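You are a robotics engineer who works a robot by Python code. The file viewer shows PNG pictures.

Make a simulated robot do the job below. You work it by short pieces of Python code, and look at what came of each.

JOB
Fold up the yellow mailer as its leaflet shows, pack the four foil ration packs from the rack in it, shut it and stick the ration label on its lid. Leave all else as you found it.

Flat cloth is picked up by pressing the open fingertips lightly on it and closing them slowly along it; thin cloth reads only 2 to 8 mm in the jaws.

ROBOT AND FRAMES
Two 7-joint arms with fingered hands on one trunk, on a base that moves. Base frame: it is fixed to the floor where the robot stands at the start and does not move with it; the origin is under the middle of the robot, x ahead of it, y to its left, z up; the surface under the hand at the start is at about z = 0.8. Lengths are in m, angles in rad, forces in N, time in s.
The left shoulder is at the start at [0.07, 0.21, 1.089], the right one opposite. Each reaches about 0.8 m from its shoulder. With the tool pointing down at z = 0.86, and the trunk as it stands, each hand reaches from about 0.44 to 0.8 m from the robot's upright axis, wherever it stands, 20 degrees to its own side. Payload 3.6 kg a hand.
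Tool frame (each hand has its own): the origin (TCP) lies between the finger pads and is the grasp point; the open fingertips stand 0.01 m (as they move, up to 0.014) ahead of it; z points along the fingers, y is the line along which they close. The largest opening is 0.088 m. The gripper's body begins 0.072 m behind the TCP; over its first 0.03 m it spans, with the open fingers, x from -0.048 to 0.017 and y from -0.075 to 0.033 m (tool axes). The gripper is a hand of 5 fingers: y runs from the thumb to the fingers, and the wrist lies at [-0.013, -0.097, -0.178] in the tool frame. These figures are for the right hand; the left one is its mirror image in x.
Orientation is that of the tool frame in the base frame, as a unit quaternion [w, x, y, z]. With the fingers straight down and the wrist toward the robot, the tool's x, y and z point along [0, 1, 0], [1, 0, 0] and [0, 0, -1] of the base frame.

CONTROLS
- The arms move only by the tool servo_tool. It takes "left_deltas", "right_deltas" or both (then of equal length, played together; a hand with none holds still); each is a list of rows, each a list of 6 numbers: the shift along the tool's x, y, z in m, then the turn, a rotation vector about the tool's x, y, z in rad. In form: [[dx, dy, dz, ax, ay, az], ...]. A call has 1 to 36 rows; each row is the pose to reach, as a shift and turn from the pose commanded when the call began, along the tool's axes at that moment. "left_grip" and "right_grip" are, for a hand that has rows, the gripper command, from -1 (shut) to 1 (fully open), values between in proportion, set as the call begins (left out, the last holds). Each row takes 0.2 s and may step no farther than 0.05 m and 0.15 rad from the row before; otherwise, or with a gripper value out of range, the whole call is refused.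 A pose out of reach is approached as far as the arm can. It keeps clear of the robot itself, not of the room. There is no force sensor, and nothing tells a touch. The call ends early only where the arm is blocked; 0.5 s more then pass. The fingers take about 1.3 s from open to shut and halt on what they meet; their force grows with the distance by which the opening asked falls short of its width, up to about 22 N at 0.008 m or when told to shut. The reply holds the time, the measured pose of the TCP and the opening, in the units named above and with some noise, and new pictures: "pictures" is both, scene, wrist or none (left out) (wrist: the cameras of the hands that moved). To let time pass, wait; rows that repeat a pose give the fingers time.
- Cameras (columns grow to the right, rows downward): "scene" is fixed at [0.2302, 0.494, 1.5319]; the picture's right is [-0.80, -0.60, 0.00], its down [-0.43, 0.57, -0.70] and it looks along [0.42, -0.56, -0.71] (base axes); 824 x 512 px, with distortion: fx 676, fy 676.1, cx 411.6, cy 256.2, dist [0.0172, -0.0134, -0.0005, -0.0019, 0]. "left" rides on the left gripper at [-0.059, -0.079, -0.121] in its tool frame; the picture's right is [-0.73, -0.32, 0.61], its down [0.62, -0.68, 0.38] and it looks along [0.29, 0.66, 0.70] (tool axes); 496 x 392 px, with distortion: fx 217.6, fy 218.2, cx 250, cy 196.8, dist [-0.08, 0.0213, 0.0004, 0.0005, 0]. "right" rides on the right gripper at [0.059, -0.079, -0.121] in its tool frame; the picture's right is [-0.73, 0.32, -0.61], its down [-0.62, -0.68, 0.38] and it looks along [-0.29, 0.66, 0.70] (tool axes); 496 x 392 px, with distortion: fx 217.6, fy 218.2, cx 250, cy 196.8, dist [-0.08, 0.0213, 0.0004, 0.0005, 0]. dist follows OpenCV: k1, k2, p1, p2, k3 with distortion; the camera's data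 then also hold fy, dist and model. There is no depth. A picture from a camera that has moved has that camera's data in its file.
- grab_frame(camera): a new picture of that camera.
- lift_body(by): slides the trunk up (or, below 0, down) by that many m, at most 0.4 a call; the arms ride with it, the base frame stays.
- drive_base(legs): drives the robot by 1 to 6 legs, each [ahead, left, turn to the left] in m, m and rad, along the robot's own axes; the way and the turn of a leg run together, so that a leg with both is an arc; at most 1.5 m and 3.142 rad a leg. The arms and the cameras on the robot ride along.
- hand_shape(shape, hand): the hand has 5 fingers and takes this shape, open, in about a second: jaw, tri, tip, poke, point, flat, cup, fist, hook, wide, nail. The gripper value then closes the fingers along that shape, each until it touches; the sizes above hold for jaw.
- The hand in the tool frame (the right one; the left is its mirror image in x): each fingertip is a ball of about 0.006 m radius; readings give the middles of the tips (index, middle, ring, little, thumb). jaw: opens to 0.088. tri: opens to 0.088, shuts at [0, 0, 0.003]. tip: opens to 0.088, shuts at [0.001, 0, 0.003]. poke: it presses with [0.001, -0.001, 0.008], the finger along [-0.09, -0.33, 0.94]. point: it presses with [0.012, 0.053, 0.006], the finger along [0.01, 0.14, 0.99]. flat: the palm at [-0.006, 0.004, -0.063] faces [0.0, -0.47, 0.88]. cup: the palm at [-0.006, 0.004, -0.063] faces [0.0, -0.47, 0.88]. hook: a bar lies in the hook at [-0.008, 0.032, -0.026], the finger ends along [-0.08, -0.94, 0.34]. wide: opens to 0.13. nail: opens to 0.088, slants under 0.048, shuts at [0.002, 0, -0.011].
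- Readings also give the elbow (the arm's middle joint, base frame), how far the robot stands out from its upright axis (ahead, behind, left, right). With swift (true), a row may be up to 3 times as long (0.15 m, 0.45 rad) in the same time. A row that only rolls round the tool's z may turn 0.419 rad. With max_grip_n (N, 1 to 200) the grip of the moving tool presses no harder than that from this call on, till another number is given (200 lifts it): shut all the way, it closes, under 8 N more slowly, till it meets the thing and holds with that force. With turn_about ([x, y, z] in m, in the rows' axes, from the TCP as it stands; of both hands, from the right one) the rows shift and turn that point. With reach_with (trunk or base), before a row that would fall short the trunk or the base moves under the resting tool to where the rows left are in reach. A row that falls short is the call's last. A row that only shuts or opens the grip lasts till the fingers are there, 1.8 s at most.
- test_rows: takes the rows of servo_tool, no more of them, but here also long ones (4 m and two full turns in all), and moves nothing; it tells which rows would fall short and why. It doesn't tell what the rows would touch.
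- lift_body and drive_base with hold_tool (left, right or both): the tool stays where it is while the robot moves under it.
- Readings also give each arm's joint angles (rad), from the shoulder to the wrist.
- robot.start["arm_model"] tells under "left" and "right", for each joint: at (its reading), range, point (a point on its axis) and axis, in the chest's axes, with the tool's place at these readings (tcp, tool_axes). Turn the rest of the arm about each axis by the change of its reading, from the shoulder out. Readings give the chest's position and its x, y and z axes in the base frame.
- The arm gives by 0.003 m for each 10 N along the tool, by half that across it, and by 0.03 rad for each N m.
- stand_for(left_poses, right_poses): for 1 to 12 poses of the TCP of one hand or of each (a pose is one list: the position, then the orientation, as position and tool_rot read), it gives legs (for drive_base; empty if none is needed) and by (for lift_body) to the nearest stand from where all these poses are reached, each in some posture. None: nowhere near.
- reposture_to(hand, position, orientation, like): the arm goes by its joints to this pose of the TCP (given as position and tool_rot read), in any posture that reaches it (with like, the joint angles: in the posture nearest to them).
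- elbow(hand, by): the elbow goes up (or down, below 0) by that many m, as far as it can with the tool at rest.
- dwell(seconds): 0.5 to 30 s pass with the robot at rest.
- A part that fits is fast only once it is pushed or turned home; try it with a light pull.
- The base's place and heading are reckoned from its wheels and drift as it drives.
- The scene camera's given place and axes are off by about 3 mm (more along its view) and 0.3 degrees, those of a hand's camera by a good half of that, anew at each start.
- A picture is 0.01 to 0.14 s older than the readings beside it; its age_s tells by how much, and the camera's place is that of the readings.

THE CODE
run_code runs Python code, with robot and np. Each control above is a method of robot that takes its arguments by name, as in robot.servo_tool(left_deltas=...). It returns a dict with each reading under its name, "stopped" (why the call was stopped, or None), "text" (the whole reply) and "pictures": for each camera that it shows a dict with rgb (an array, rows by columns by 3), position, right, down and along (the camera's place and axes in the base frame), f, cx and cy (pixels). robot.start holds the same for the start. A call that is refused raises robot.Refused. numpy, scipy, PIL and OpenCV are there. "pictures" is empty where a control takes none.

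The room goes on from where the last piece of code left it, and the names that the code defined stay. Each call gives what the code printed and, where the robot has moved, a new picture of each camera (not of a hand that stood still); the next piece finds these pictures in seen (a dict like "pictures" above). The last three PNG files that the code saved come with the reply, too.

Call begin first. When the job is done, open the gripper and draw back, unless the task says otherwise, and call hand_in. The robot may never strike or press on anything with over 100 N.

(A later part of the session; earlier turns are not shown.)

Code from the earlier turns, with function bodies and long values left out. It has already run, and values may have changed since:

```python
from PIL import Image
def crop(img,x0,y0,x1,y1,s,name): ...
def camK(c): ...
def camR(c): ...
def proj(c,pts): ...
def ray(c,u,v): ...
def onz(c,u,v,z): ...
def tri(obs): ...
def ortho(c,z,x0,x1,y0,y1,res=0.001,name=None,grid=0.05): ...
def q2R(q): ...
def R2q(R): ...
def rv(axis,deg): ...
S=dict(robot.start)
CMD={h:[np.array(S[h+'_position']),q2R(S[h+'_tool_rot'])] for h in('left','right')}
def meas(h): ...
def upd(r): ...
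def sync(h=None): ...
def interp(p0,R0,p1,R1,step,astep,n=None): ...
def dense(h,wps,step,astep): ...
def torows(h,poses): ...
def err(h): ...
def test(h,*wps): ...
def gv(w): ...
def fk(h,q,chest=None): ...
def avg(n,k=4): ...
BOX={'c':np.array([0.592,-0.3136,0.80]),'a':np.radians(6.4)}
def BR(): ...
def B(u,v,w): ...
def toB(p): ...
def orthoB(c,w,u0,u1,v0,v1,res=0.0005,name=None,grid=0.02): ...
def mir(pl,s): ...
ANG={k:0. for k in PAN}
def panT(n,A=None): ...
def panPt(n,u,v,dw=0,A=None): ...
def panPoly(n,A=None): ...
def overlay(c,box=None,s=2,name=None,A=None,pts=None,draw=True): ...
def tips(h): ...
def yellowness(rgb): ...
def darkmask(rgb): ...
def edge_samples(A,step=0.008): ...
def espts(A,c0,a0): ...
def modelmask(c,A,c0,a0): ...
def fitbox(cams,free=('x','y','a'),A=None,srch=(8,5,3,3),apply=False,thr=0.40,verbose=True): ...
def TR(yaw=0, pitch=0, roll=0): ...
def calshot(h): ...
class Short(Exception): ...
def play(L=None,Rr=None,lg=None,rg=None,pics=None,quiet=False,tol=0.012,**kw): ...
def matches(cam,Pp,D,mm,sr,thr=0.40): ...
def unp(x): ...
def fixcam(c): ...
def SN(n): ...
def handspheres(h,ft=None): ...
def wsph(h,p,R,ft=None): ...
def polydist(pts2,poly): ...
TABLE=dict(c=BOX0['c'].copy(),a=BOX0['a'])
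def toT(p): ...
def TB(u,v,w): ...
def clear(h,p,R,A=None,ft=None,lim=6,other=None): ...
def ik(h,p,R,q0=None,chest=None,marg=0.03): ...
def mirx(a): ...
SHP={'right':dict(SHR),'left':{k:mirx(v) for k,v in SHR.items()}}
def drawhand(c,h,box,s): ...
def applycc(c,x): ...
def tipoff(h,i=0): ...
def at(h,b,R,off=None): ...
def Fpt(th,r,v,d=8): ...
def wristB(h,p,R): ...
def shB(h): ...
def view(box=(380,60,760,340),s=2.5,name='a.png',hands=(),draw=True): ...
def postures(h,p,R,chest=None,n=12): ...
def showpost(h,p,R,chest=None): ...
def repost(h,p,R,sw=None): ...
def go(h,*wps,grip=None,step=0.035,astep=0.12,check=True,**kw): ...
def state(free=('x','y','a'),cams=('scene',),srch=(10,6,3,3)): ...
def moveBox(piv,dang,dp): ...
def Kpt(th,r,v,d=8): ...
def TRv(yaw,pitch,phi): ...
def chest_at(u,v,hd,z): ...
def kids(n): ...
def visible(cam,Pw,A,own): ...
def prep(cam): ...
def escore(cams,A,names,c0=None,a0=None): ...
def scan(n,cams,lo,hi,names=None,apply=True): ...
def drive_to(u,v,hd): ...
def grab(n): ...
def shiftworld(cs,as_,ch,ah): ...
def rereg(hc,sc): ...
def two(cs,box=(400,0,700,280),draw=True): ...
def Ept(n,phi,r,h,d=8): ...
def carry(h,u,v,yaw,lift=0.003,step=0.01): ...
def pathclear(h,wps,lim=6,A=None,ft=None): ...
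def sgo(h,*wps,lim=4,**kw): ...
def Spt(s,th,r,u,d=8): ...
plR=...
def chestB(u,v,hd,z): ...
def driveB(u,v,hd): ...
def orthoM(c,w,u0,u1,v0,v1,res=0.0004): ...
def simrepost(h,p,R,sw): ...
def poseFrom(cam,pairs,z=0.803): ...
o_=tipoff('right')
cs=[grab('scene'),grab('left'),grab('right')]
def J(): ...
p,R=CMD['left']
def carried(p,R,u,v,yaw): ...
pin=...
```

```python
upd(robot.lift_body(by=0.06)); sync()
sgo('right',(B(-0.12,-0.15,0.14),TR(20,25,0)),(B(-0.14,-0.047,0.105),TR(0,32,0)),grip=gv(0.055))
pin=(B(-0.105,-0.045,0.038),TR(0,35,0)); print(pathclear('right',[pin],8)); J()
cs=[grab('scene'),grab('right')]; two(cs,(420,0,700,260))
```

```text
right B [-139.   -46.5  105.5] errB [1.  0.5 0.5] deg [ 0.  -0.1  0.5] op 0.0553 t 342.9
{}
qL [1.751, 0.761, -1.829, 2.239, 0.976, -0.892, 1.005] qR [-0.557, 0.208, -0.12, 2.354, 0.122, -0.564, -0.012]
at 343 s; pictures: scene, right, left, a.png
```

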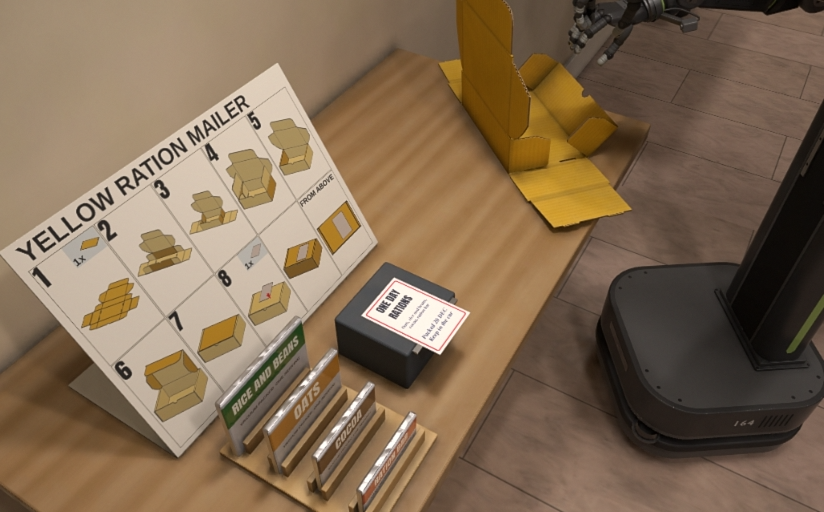

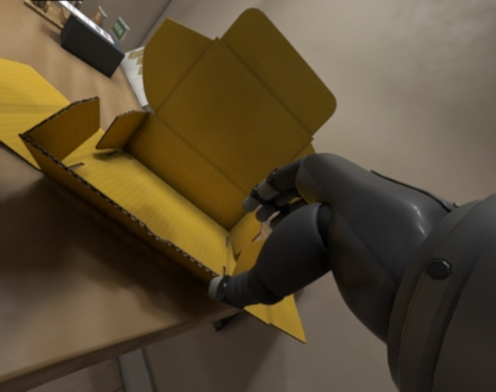

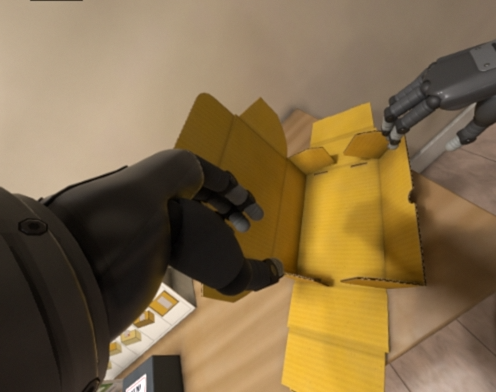

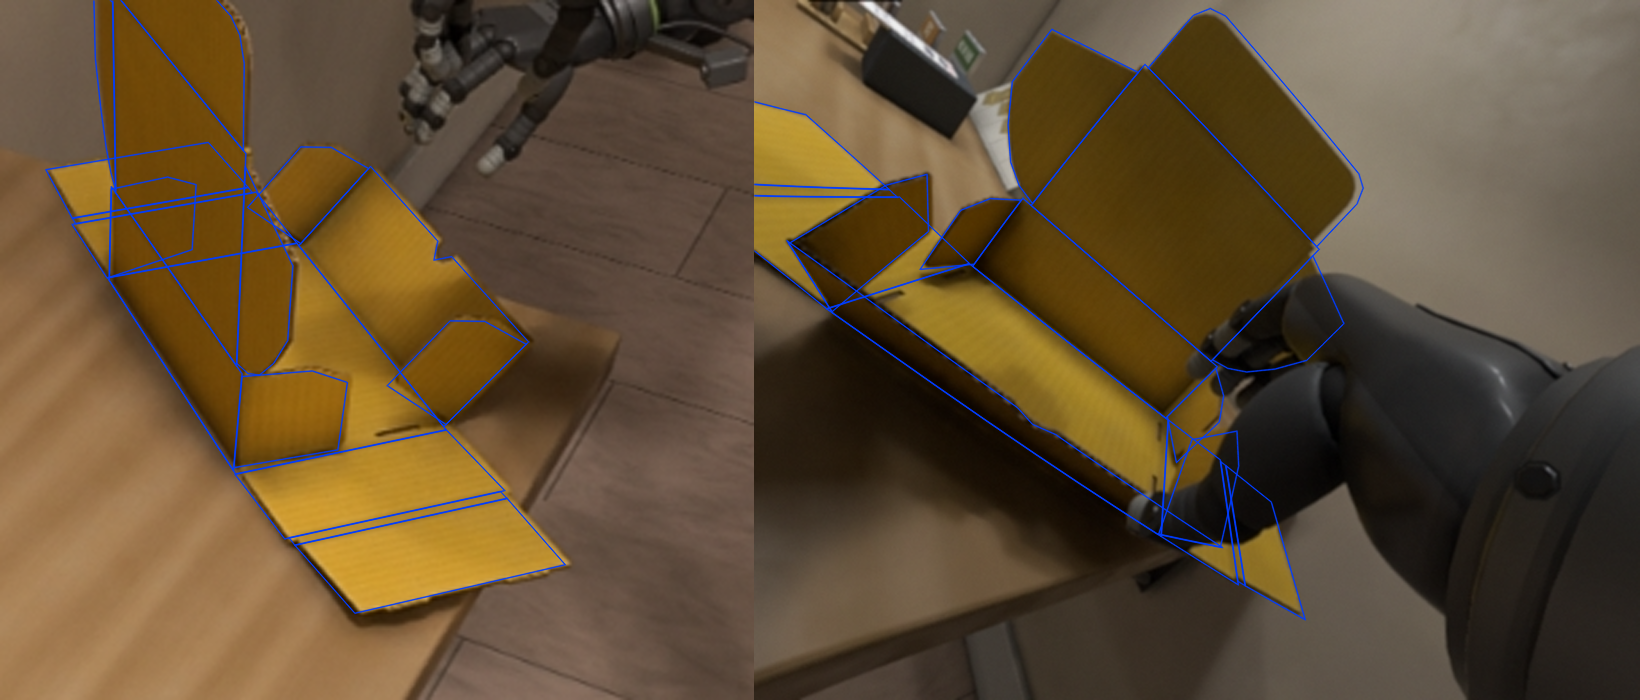

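```python
go('right',pin,step=0.015); go('right',(None,None),grip=-1); print(S['right_fingertips'])
p,R=CMD['right']; go('right',(p+[0,0,0.003],R))
def rpose(): x,y,th=S['robot x, y, heading']; return np.array([x,y]),th
def R2(t): return np.array([[np.cos(t),-np.sin(t)],[np.sin(t),np.cos(t)]])
def carrydrive(u,v,yaw,frac):
    c0=BOX['c'][:2].copy(); a0=BOX['a']; c1=c0+(TB(u,v,0)[:2]-c0)*frac; a1=a0+(TABLE['a']+np.radians(yaw)-a0)*frac
    x,th=rpose(); x1=R2(a1-a0)@(x-c0)+c1; d=R2(-(th+(a1-a0)/2))@(x1-x)
    r=upd(robot.drive_base(legs=[[float(d[0]),float(d[1]),float(a1-a0)]])); upd(robot.dwell(seconds=0.5)); sync()
    x2,th2=rpose(); BOX['c']=np.r_[R2(th2-th)@(c0-x)+x2,0.8]; BOX['a']=a0+th2-th; print(r['stopped'],x1,x2,toT(BOX['c']),np.degrees(BOX['a']-TABLE['a']))
carrydrive(0.0,-0.112,24,1/3)
cs=[grab('scene'),grab('left')]; two(cs,(420,0,700,260))
```

```text
right B [-103.4  -46.5   38.9] errB [ 1.6 -1.5  0.9] deg [ 0.3 -0.1  0.5] op 0.0553 t 345.5
right B [-104.1  -44.6   38.5] errB [0.9 0.4 0.5] deg [ 0.3 -0.2  0.5] op 0.0003 t 348.3
[[0.0052, 0.0014, 0.0034], [-0.0091, 0.0022, 0.0013], [-0.0231, 0.0028, 0.0015], [-0.0363, 0.0002, -0.0109], [0.0002, -0.0081, 0.0028]]
right B [-104.4  -45.1   41.3] errB [ 0.6 -0.1  0.3] deg [ 0.3 -0.2  0.5] op 0.0003 t 349.1
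None [ 0.2007 -0.6814] [ 0.1946 -0.6853] [ 0.0483 -0.1396  0.    ] 40.77640057649605
at 351 s; pictures: scene, right, left, a.png
```

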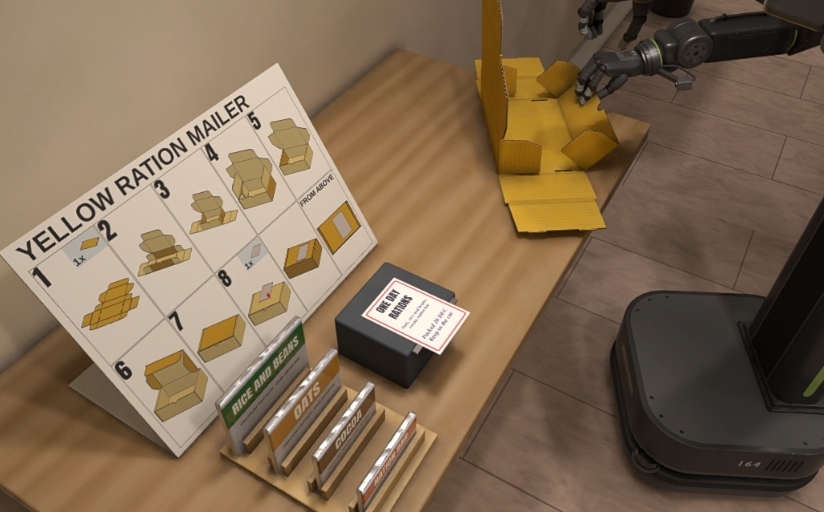

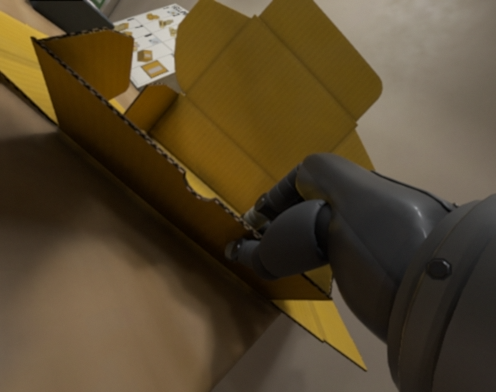

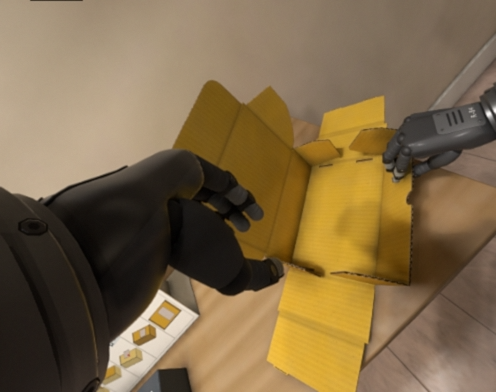

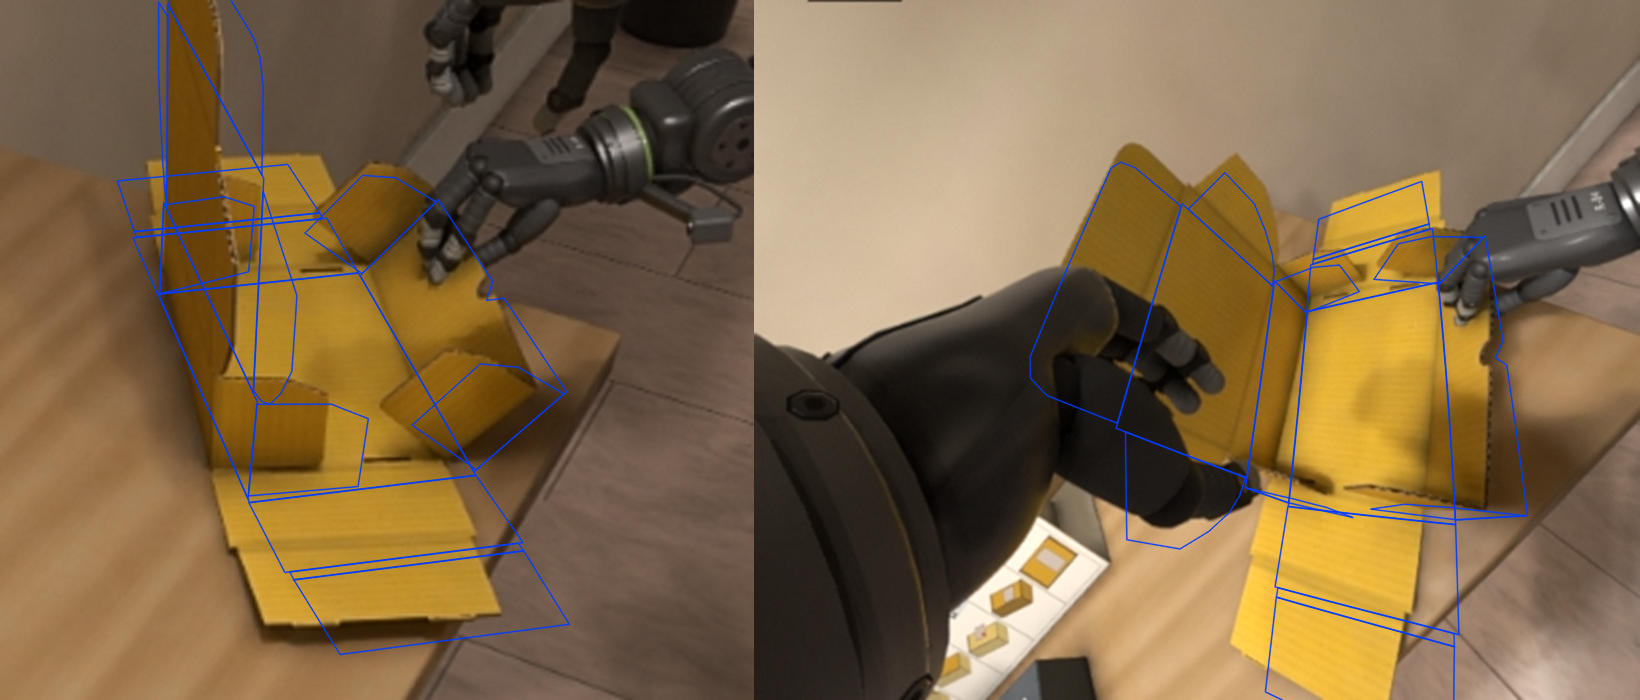

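```python
moveBox(CMD['right'][0],-7,np.zeros(3)); state(cams=('left','right'),srch=(12,8,5,3,3))
carrydrive(0.0,-0.115,24,1/2); carrydrive(0.0,-0.115,24,1)
p,R=CMD['right']; go('right',(p-[0,0,0.003],R)); go('right',(None,None),grip=gv(0.055))
go('right',(p+R@[0,0,-0.075],R),step=0.015)
upd(robot.dwell(seconds=0.5))
cs=[avg('scene',2),avg('left',2),avg('right',2)]
fitbox(cs[1:],('x','y','a','F','SL'),apply=True,srch=(12,8,5,3,3)); fitbox(cs[:1],srch=(12,8,5,3,3)); print(toT(BOX['c']),np.degrees(BOX['a']-TABLE['a']),toB(S['chest position'])); J()
two(cs,(420,0,700,280))
```

```text
fit {'x': 6.1, 'y': 2.7, 'a': 0.7} n [170, 94] med 0.78
box T [  66.8 -143.6    0. ] yaw 34.5
None [ 0.142  -0.6294] [ 0.1424 -0.6274] [ 0.0335 -0.1249  0.    ] 29.515167244945566
None [ 0.0936 -0.5721] [ 0.093  -0.5711] [-0.0001 -0.1169  0.    ] 23.670997734611166
right B [-108.6  -47.8   40.3] errB [-0.1 -0.4  2.2] deg [ 0.2 -0.2 -0. ] op 0.0003 t 356.5
right B [-106.8  -47.6   38.6] errB [ 1.6 -0.1  0.5] deg [ 0.1 -0.   0. ] op 0.0544 t 358.3
right B [-149.6  -52.4  102.6] errB [ 1.8 -0.   0.3] deg [0. 0. 0.] op 0.0544 t 360.0
fit {'x': 3.3, 'y': -6.3, 'a': -2.7, 'F': 45.6, 'SL': 5.6} n [193, 128] med 1.01
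fit {'x': -1.5, 'y': -8.3, 'a': -0.1} n [139] med 0.97
[ 0.0025 -0.1236  0.    ] 20.99057051117878 [-0.5134  0.1311  0.4459]
qL [1.751, 0.759, -1.829, 2.239, 0.977, -0.894, 1.005] qR [-0.606, 0.248, -0.127, 2.335, 0.082, -0.436, 0.049]
at 360 s; pictures: scene, right, left, a.png
```

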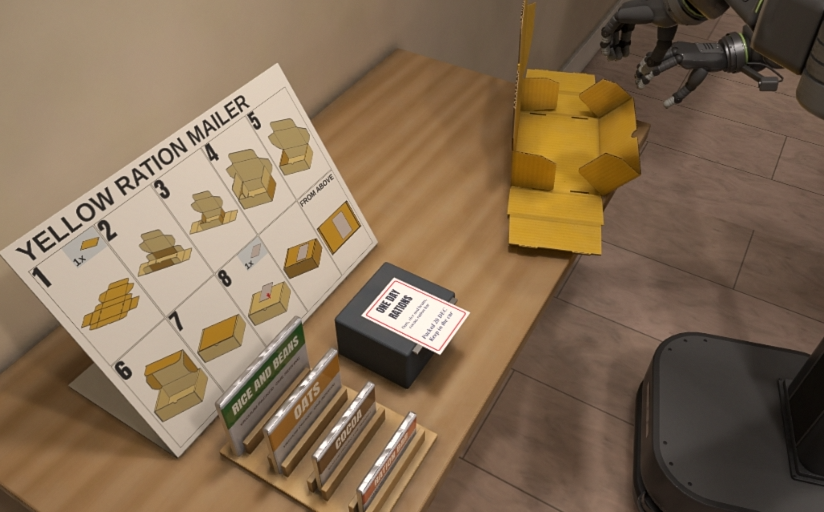

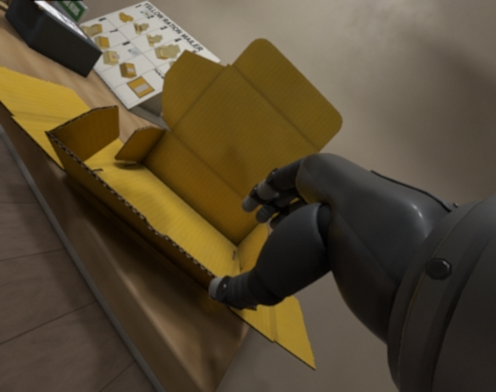

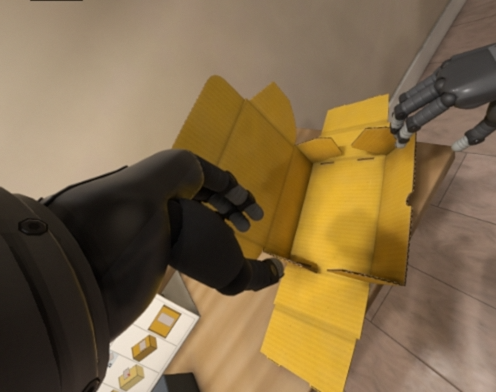

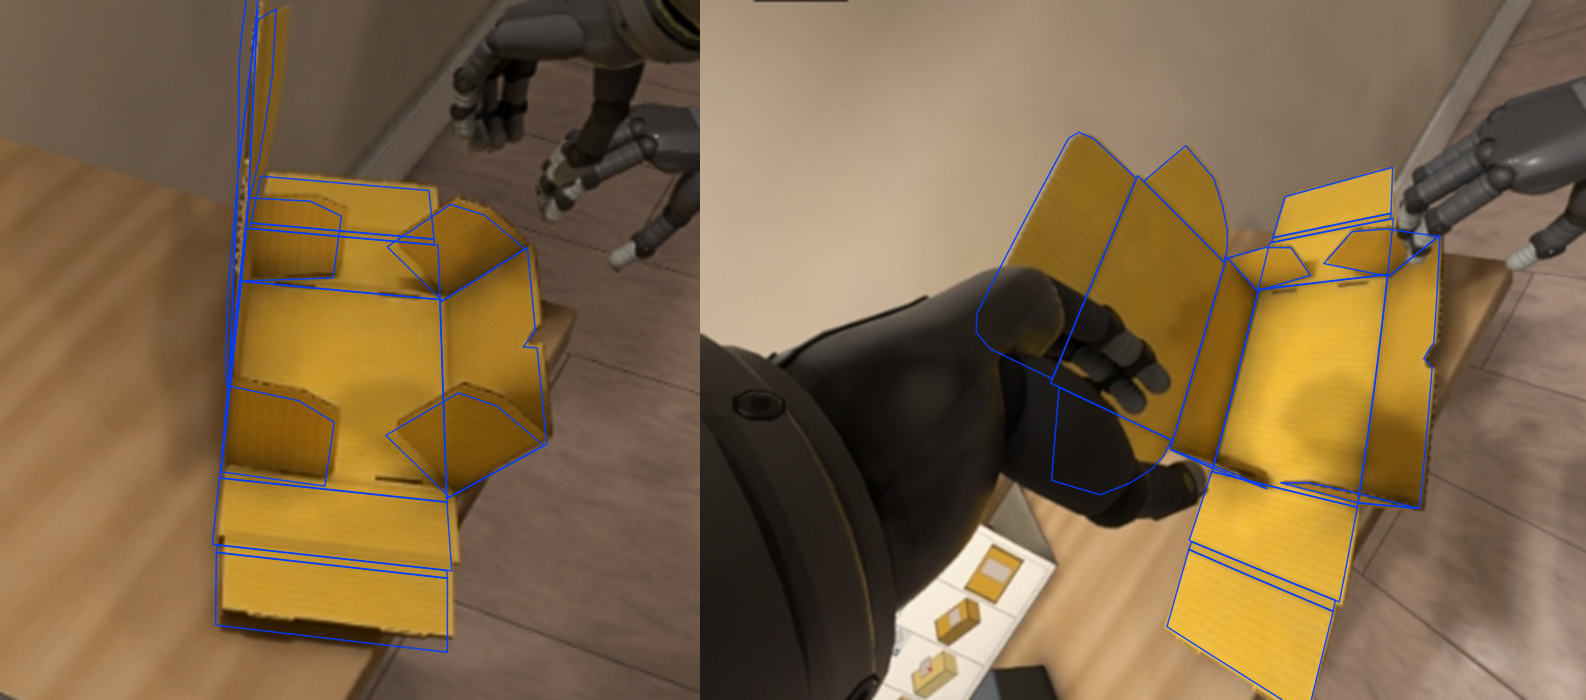

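```python
rereg(cs[1:],cs[0])
print(toB(meas('left')[0]))
sgo('right',(B(-0.10,-0.10,0.135),TR(20,25,0)),(B(-0.10,-0.20,0.15),TR(35,15,0)))
sgo('left',(B(-0.09,0.14,0.20),TR(-45,5,0)))
J()
driveB(-0.47,-0.10,10)
print(toB(meas('left')[0]),toB(meas('right')[0])); J()
cs=[avg('scene',2),avg('left',2),avg('right',2)]
fitbox(cs[1:2],srch=(12,8,5,3,3));fitbox(cs[2:],srch=(12,8,5,3,3))
Image.fromarray(np.hstack([overlay(c,s=1.6) for c in cs[1:]])).save('a.png')
```

```text
fit {'x': -1.4, 'y': -8.2, 'a': -0.1} n [140] med 0.99
fit {'x': 0.0, 'y': 0.0, 'a': -0.0} n [192, 127] med 1.02
[-0.0663  0.131   0.2599]
right B [ -97.6 -202.3  150. ] errB [ 2.4 -2.3 -0. ] deg [ 0.  -0.2 -0. ] op 0.0544 t 362.2
left B [-90.4 135.7 198.6] errB [-0.4 -4.3 -1.4] deg [-0.   0.1 -0.2] op 0.0301 t 363.9
qL [1.573, 0.773, -1.873, 2.299, 0.695, -0.927, 1.14] qR [-0.253, 1.237, -0.04, 2.049, 1.461, -0.588, -0.41]
None [0.2385, -0.7602, 0.635] [-0.4008 -0.3933  0.4473]
[-0.0597  0.0076  0.1998] [ 0.0163 -0.3205  0.1511]
qL [1.574, 0.775, -1.871, 2.3, 0.696, -0.929, 1.14] qR [-0.255, 1.237, -0.038, 2.049, 1.468, -0.59, -0.415]
fit {'x': 1.7, 'y': -1.4, 'a': -0.3} n [146] med 0.72
fit {'x': 1.3, 'y': -2.0, 'a': -0.4} n [97] med 0.58
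at 367 s; pictures: scene, right, left, a.png
```

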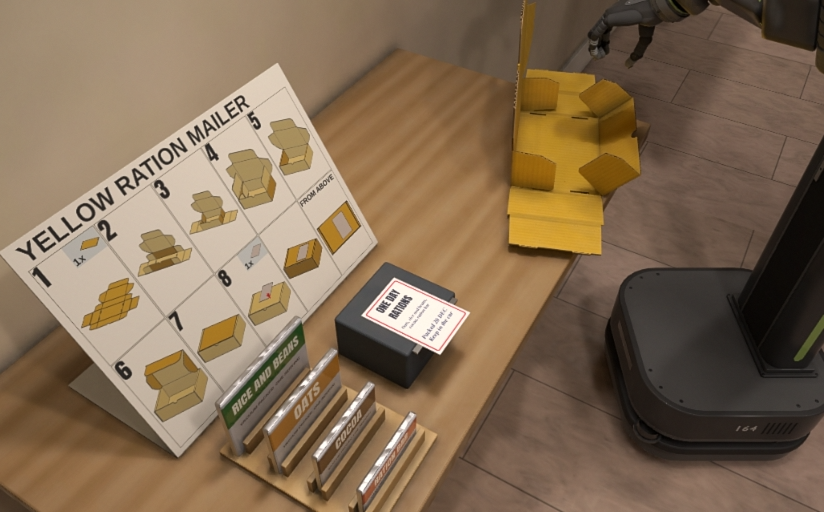

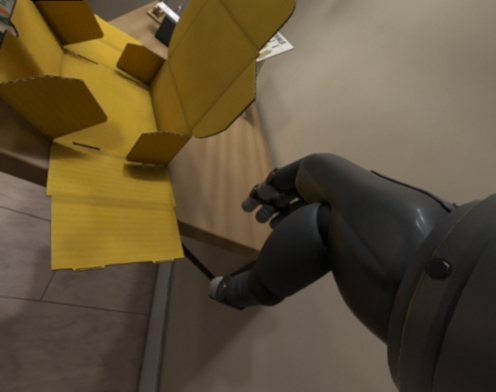

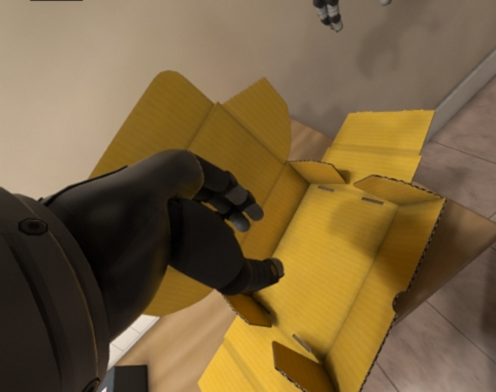

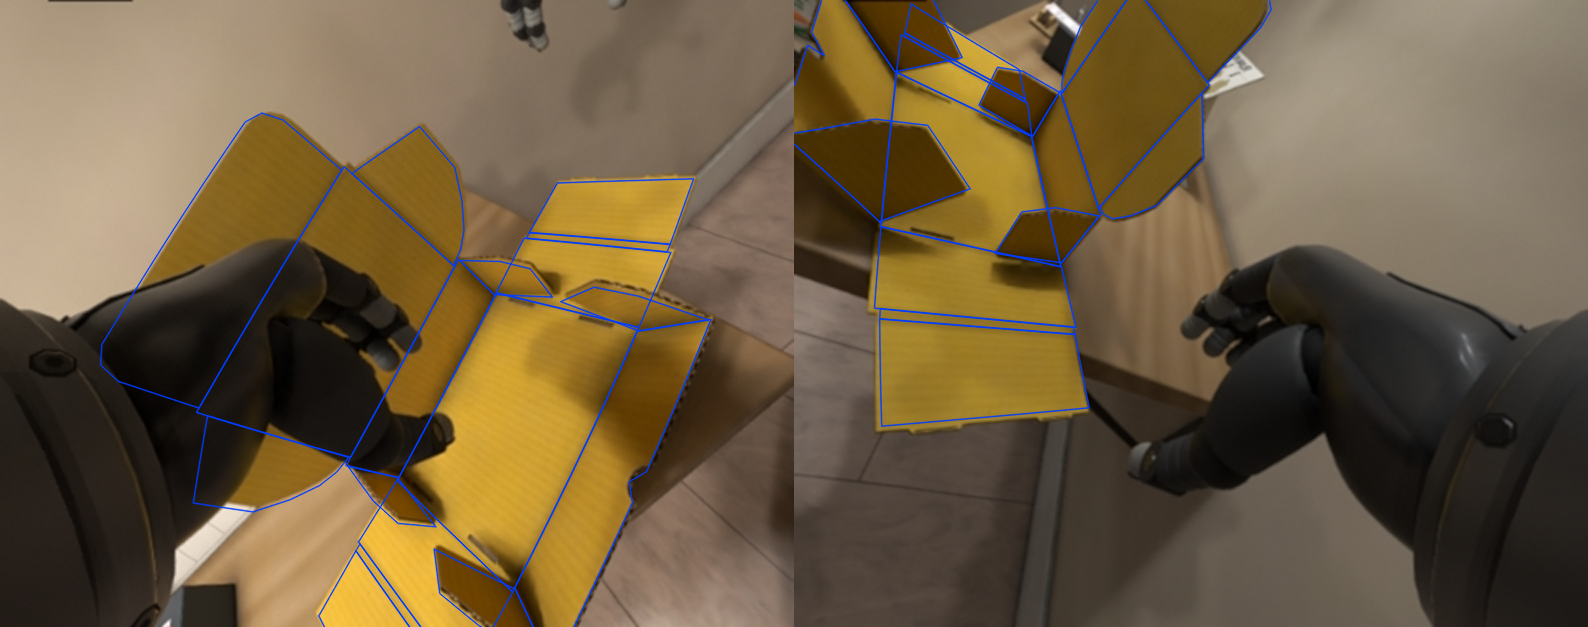

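```python
_,ch,ah=fitbox(cs[1:],srch=(6,4,3)); shiftworld(BOX['c'].copy(),BOX['a'],ch,ah)
fitbox(cs[1:],('F','K','lid','DR'),apply=True,srch=(5,3,3))
for n in('eFL','eKL','eFR','eKR'): scan(n,cs[1:],70,110)
holdT=(B(0.005,-0.045,0.007),TR(70,-2,0))
rw=[(B(0.0,-0.20,0.15),TR(62,5,0)),(B(0.005,-0.045,0.12),holdT[1]),(B(0.005,-0.045,0.03),holdT[1])]
ftJ=SHP['left']['jaw']
sgo('left',(B(-0.11,0.07,0.17),TR(-25,10,0)),grip=1)
go('right',(None,None),grip=gv(0.03))
sgo('right',*rw,step=0.025); go('right',holdT,step=0.006); print(np.round(toB(tips('right'))*1e3))
def thumbAt(b,R): return at('left',b,R,ftJ[4])
pl=[((-150,60,85),(-12,24,0),46),((-140,60,36),(-12,24,0),46),((-126,60,37),(-12,24,0),46),((-114,60,45),(-12,18,0),60),((-101,60,51),(-12,10,0),74),((-88,60,52),(-12,0,0),87),((-97,60,30),(-15,-1,0),87),((-101,60,14),(-15,-2,0),87)]
wp=[thumbAt(b,TR(*o)) for b,o,a in pl]
for w,x_ in zip(wp,pl): print(np.round(toB(w[0])*1e3),clear('left',*w,A=dict(ANG,F=x_[2]),lim=6))
print(test('left',*wp)[:200]); J()
```

```text
fit {'x': 1.5, 'y': -1.5, 'a': -0.4} n [147, 96] med 0.66
fit {'F': 45.8, 'K': 87.5, 'lid': -1.2, 'DR': 11.0} n [148, 102] med 0.65
scan eFL [(np.float64(90.0), 4.14)]
scan eKL [(np.float64(85.0), 5.63), (np.float64(105.0), 3.95)]
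scan eFR [(np.float64(95.0), 4.59)]
scan eKR [(np.float64(81.0), 5.5), (np.float64(103.0), 2.79), (np.float64(110.0), 2.75)]
left B [-110.7   69.3  170.1] errB [-0.7 -0.7  0.1] deg [-0.1 -0.3  0. ] op 0.0818 t 368.6
right B [  17.4 -318.7  149.8] errB [-0.5 -0.3 -1.3] deg [0. 0. 0.] op 0.031 t 370.1
right B [  4.7 -44.5  28.3] errB [-0.3  0.5 -1.7] deg [-0.2 -0.  -0.1] op 0.0314 t 374.3
right B [  6.1 -43.7  13.4] errB [1.1 1.3 6.4] deg [ 0.5  0.  -0.2] op 0.0314 t 375.5
[[  7. -24.  10.]
 [ 21. -28.  10.]
 [ 34. -32.  13.]
 [ 48. -35.  23.]
 [ -1. -64.  11.]]
[-105.   51.  106.] {}
[-95.  51.  57.] {}
[-81.  51.  58.] {'F/th': -3, 'F/tip4': 4}
[-68.  50.  61.] {'F/th': -1, 'F/tip4': 4}
[-53.  50.  60.] {'F/th': 0, 'F/tip4': 4}
[-39.  50.  53.] {'F/th': 0, 'F/tip4': 3}
[-49.  47.  30.] {'F/th': 1}
[-53.  47.  13.] {'base/f0': 5, 'base/tip0': -1, 'base/f1': 5, 'base/tip1': -2, 'base/tip2': 2, 'F/th': -4, 'table/tip0': 2, 'table/tip1': 1, 'table/tip2': 5}
every row is in reach
left fingertips at the last pose, as now bent (base frame): [[0.593, -0.433, 0.808], [0.592, -0.419, 0.808], [0.589, -0.405, 0.811], [0.584, -0.393, 0.827], [0.496, -0.448, 0.813
qL [1.384, 1.077, -1.913, 2.492, 0.314, -0.916, 1.237] qR [0.592, 0.454, -1.021, 1.583, 0.846, -0.948, -0.202]
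at 376 s; pictures: scene, right, left
```

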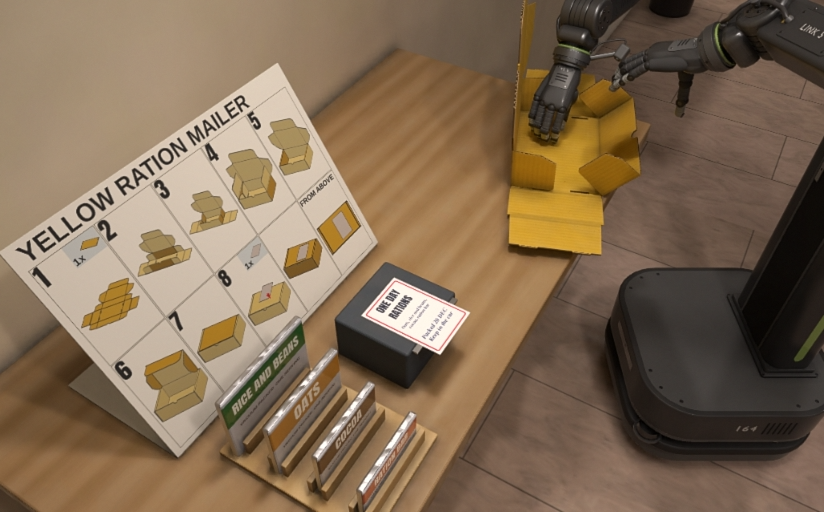

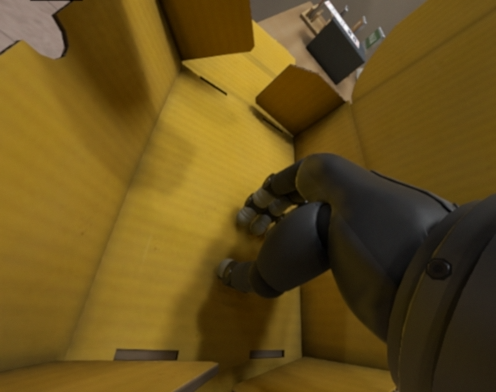

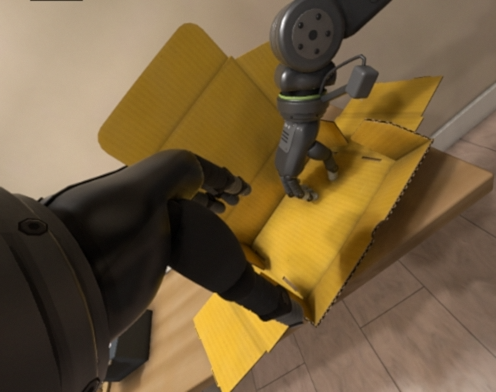

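```python
sgo('left',*wp[:2],step=0.02)
go('left',*wp[2:6],step=0.008,astep=0.05)
cs=[grab('scene'),grab('right'),grab('left')]; scan('F',cs,60,100,kids('F'))
go('left',wp[6],thumbAt((-103,60,18),TR(-15,-2,0)),step=0.008)
cs=[grab('scene'),grab('right'),grab('left')]; scan('F',cs,60,100,kids('F')); two(cs,(440,0,700,270))
```

```text
left B [-95.9  50.3  55.3] errB [-0.4 -0.6 -1.6] deg [ 0.2  0.  -0.1] op 0.0821 t 378.3
left B [-39.2  50.1  52.6] errB [-0.2  0.2 -0. ] deg [-0.4 -0.3 -0.1] op 0.0803 t 381.3
scan F [(np.float64(89.0), 22.15), (np.float64(72.0), 11.64)]
left B [-54.5  47.7  17.6] errB [0.1 0.3 0.7] deg [-0.1 -0.2  0.1] op 0.0777 t 385.3
scan F [(np.float64(92.0), 18.05), (np.float64(65.0), 10.03), (np.float64(73.0), 9.35)]
at 386 s; pictures: scene, left, a.png
```

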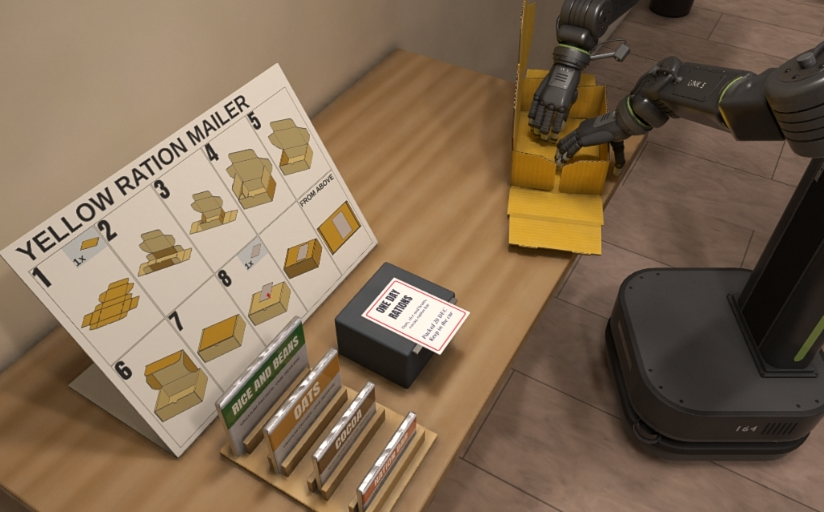

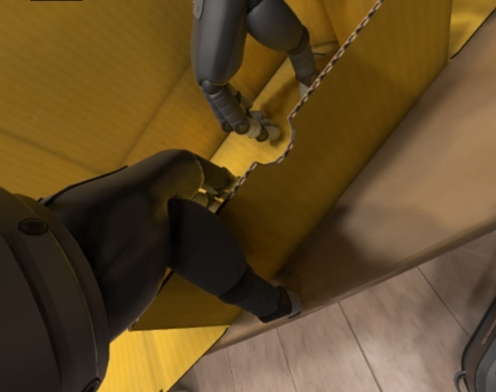

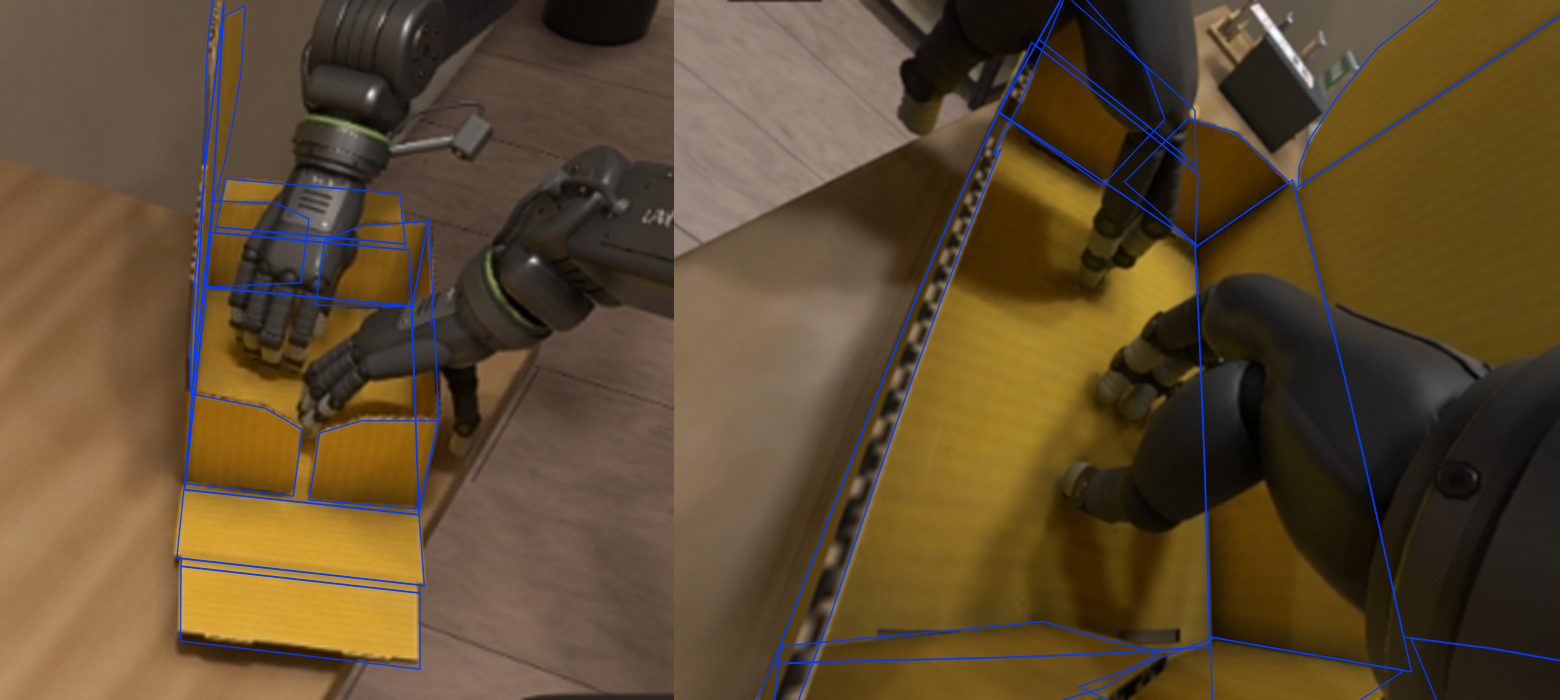

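```python
Rh=TR(-15,-2,0)
go('left',(B(-0.061,0.047,0.017),Rh),(B(-0.061,0.047,0.004),Rh),step=0.005)
print(np.round(toB(tips('left'))*1e3))
p,R=CMD['right']; go('right',(p+[0,0,0.02],R),step=0.012)
sgo('right',(B(0.005,-0.045,0.125),R),(B(-0.01,-0.24,0.13),TR(62,10,0)),step=0.025)
upd(robot.hand_shape(shape='point',hand='right'))
cs=[grab('scene'),grab('right'),grab('left')]; scan('F',cs,60,100,kids('F')); fitbox(cs[1:]); two(cs,(440,0,700,270))
```

```text
left B [-61.   47.2  12.3] errB [0.  0.2 8.3] deg [ 0.7 -1.6 -0. ] op 0.0768 t 389.7
[[ -16.   30.    9.]
 [ -11.   44.    9.]
 [  -6.   56.   13.]
 [  -6.   69.   28.]
 [-106.   59.   10.]]
right B [  4.3 -44.3  26.2] errB [-0.7  0.7 -0.8] deg [ 0.1 -0.1 -0.1] op 0.0309 t 391.8
right B [ -10.9 -240.5  131.1] errB [-0.9 -0.5  1.1] deg [-0.2 -0.1  0.1] op 0.0309 t 395.9
scan F [(np.float64(90.0), 17.32), (np.float64(70.0), 6.06), (np.float64(65.0), 5.88)]
fit {'x': 3.7, 'y': 1.1, 'a': -0.1} n [113, 6] med 0.79
at 398 s; pictures: scene, right, left, a.png
```

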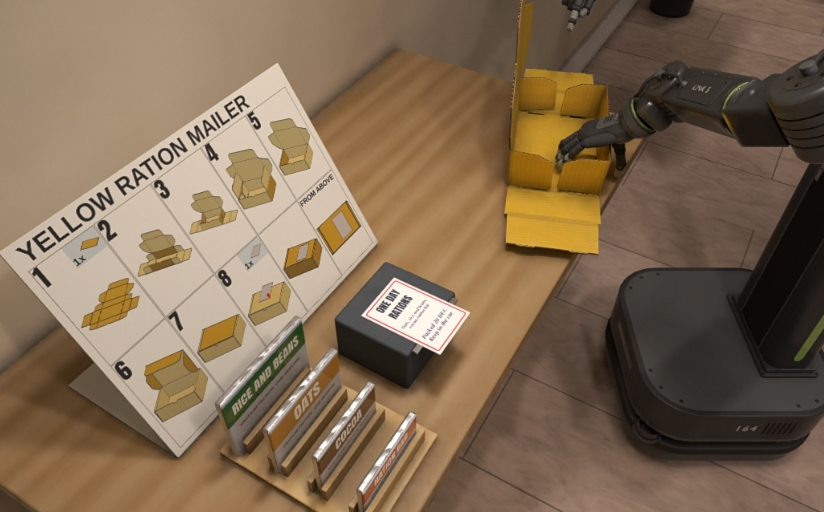

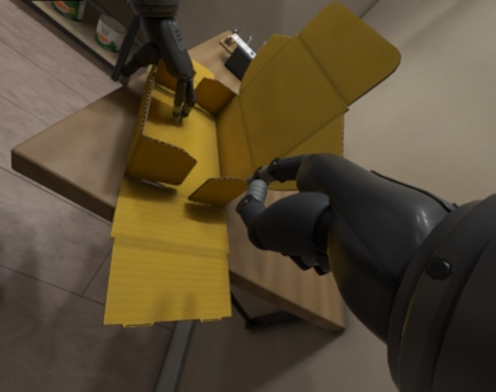

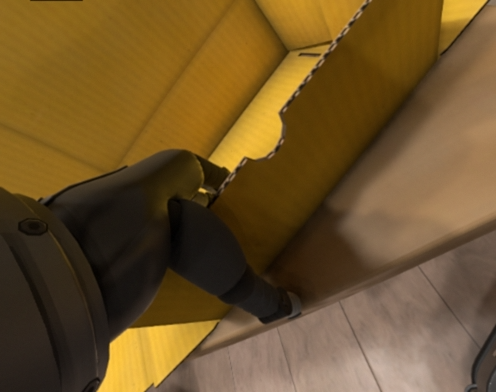

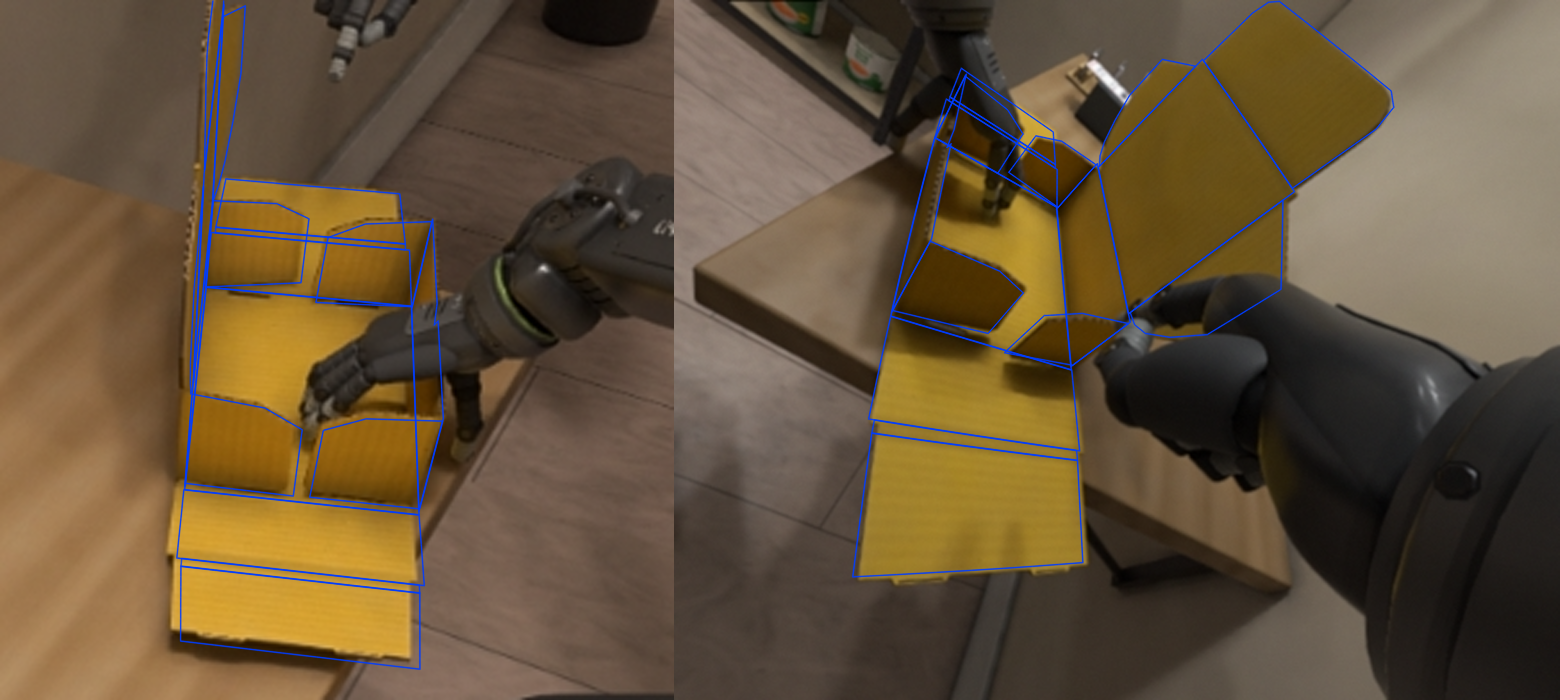

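```python
ANG['F']=88; fitbox(cs,('x','y','a'),apply=True); scan('F',cs,75,100,kids('F'))
o_=tipoff('right'); print(o_)
wp=[at('right',b,TRv(*o),o_) for b,o,a in plR]
for w,x_ in zip(wp,plR): print(np.round(x_[0]),clear('right',*w,A=dict(ANG,**x_[2]),lim=14))
print(test('right',*wp)[:100])
sgo('right',*wp[:2],step=0.025); J()
cs=[grab('scene'),grab('right')]; two(cs,(440,0,700,270))
```

```text
fit {'x': 3.6, 'y': 1.0, 'a': -0.0} n [125, 110, 7] med 0.93
scan F [(np.float64(87.0), 21.51)]
[0.012 0.055 0.   ]
[ -42 -315   60] {}
[ -42 -305  -18] {}
[ -25 -258  -18] {'IR/f0': -2, 'IR/tip0': 12}
[ -25. -256.   18.] {'IR/f0': -8, 'IR/tip0': -1, 'IR/tip4': 13}
[ -22. -242.   51.] {'IR/f0': -5, 'IR/tip0': -3}
[ -16. -200.   66.] {'IR/f0': -1, 'IR/tip0': -2}
[ -12. -161.   58.] {'SR/f0': 3, 'SR/tip0': 0, 'PR/f0': 2, 'PR/tip0': 1, 'IR/f0': 2, 'IR/tip0': 5}
[  -6. -143.   56.] {'SR/f0': 3, 'SR/tip0': 0, 'PR/f0': 6, 'PR/tip0': 9, 'IR/f0': 9}
[  -4. -123.   60.] {'eFR/f0': 13, 'eFR/tip0': 9, 'eKR/f0': 6, 'eKR/tip0': 5, 'SR/f0': 3, 'SR/tip0': -1, 'PR/f0': 8, 'PR/tip0': 10, 'IR/f0': 13}
every row is in reach
right fingertips at the last pose, as now bent (base frame): [[0.668, -0.568, 
right B [ -51.3 -344.5  -57.2] errB [-0.3  0.2 -0.3] deg [-0.  -0.1 -0.3] op 0.0 t 403.5
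qL [1.14, 0.67, -1.953, 1.927, 0.248, -0.904, 1.426] qR [-0.178, 0.595, -0.059, 1.038, 2.433, -1.171, -2.206]
at 404 s; pictures: scene, right, a.png
```

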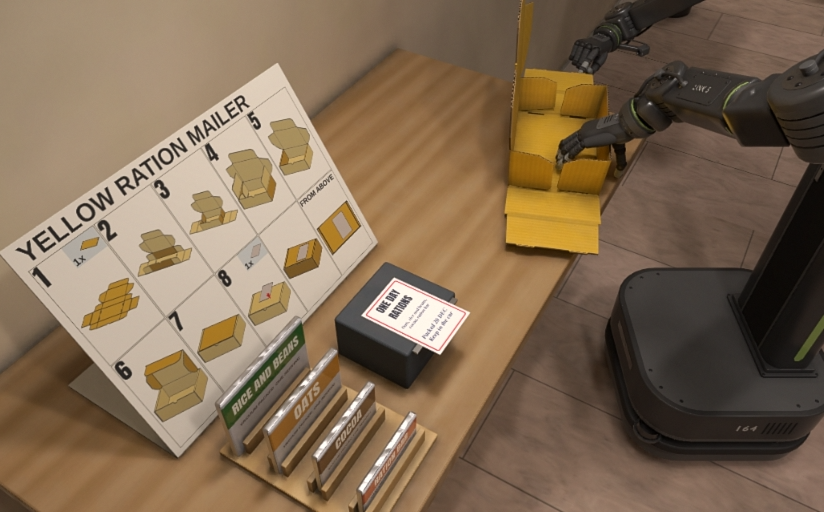

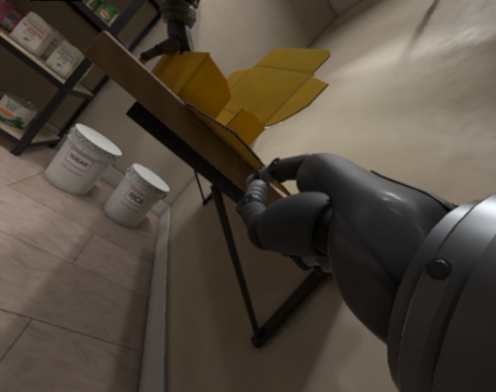

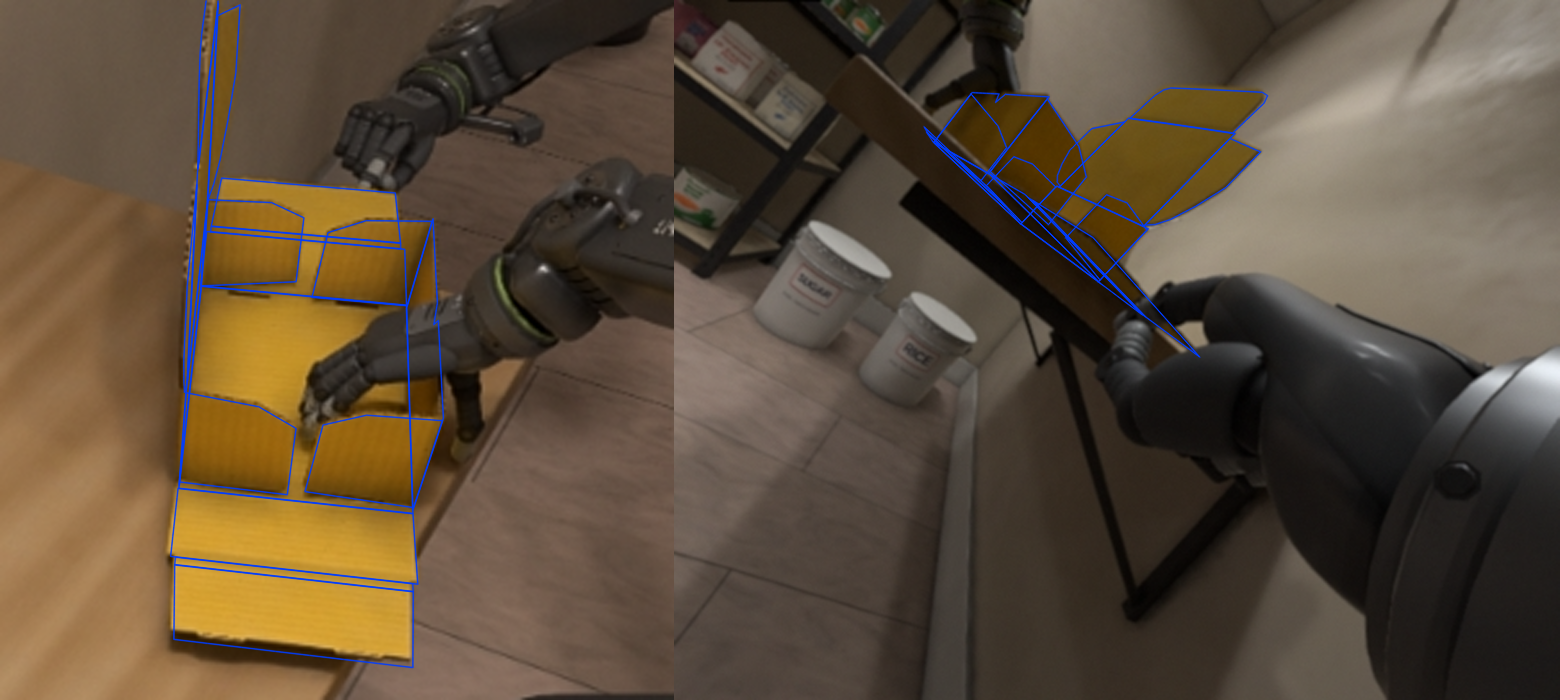

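```python
go('right',wp[2],step=0.012)
go('right',*wp[3:7],step=0.01,astep=0.06)
ANG['SR']=58; cs=[grab('scene'),grab('left')]; print(err('left')); two(cs,(440,0,700,270))
```

```text
right B [ -33.3 -297.2  -58.3] errB [ 0.7  0.5 -1.4] deg [-0.3  0.  -0.2] op 0.0 t 407.7
right B [  -9.6 -203.8   18.9] errB [-0.9  0.2 -2.6] deg [ 0.2 -0.  -0.1] op 0.0807 t 411.8
(array([0.0037, 0.0014, 0.0077]), array([ 0.9052, -2.0705,  0.1476]))
at 412 s; pictures: scene, right, a.png
```

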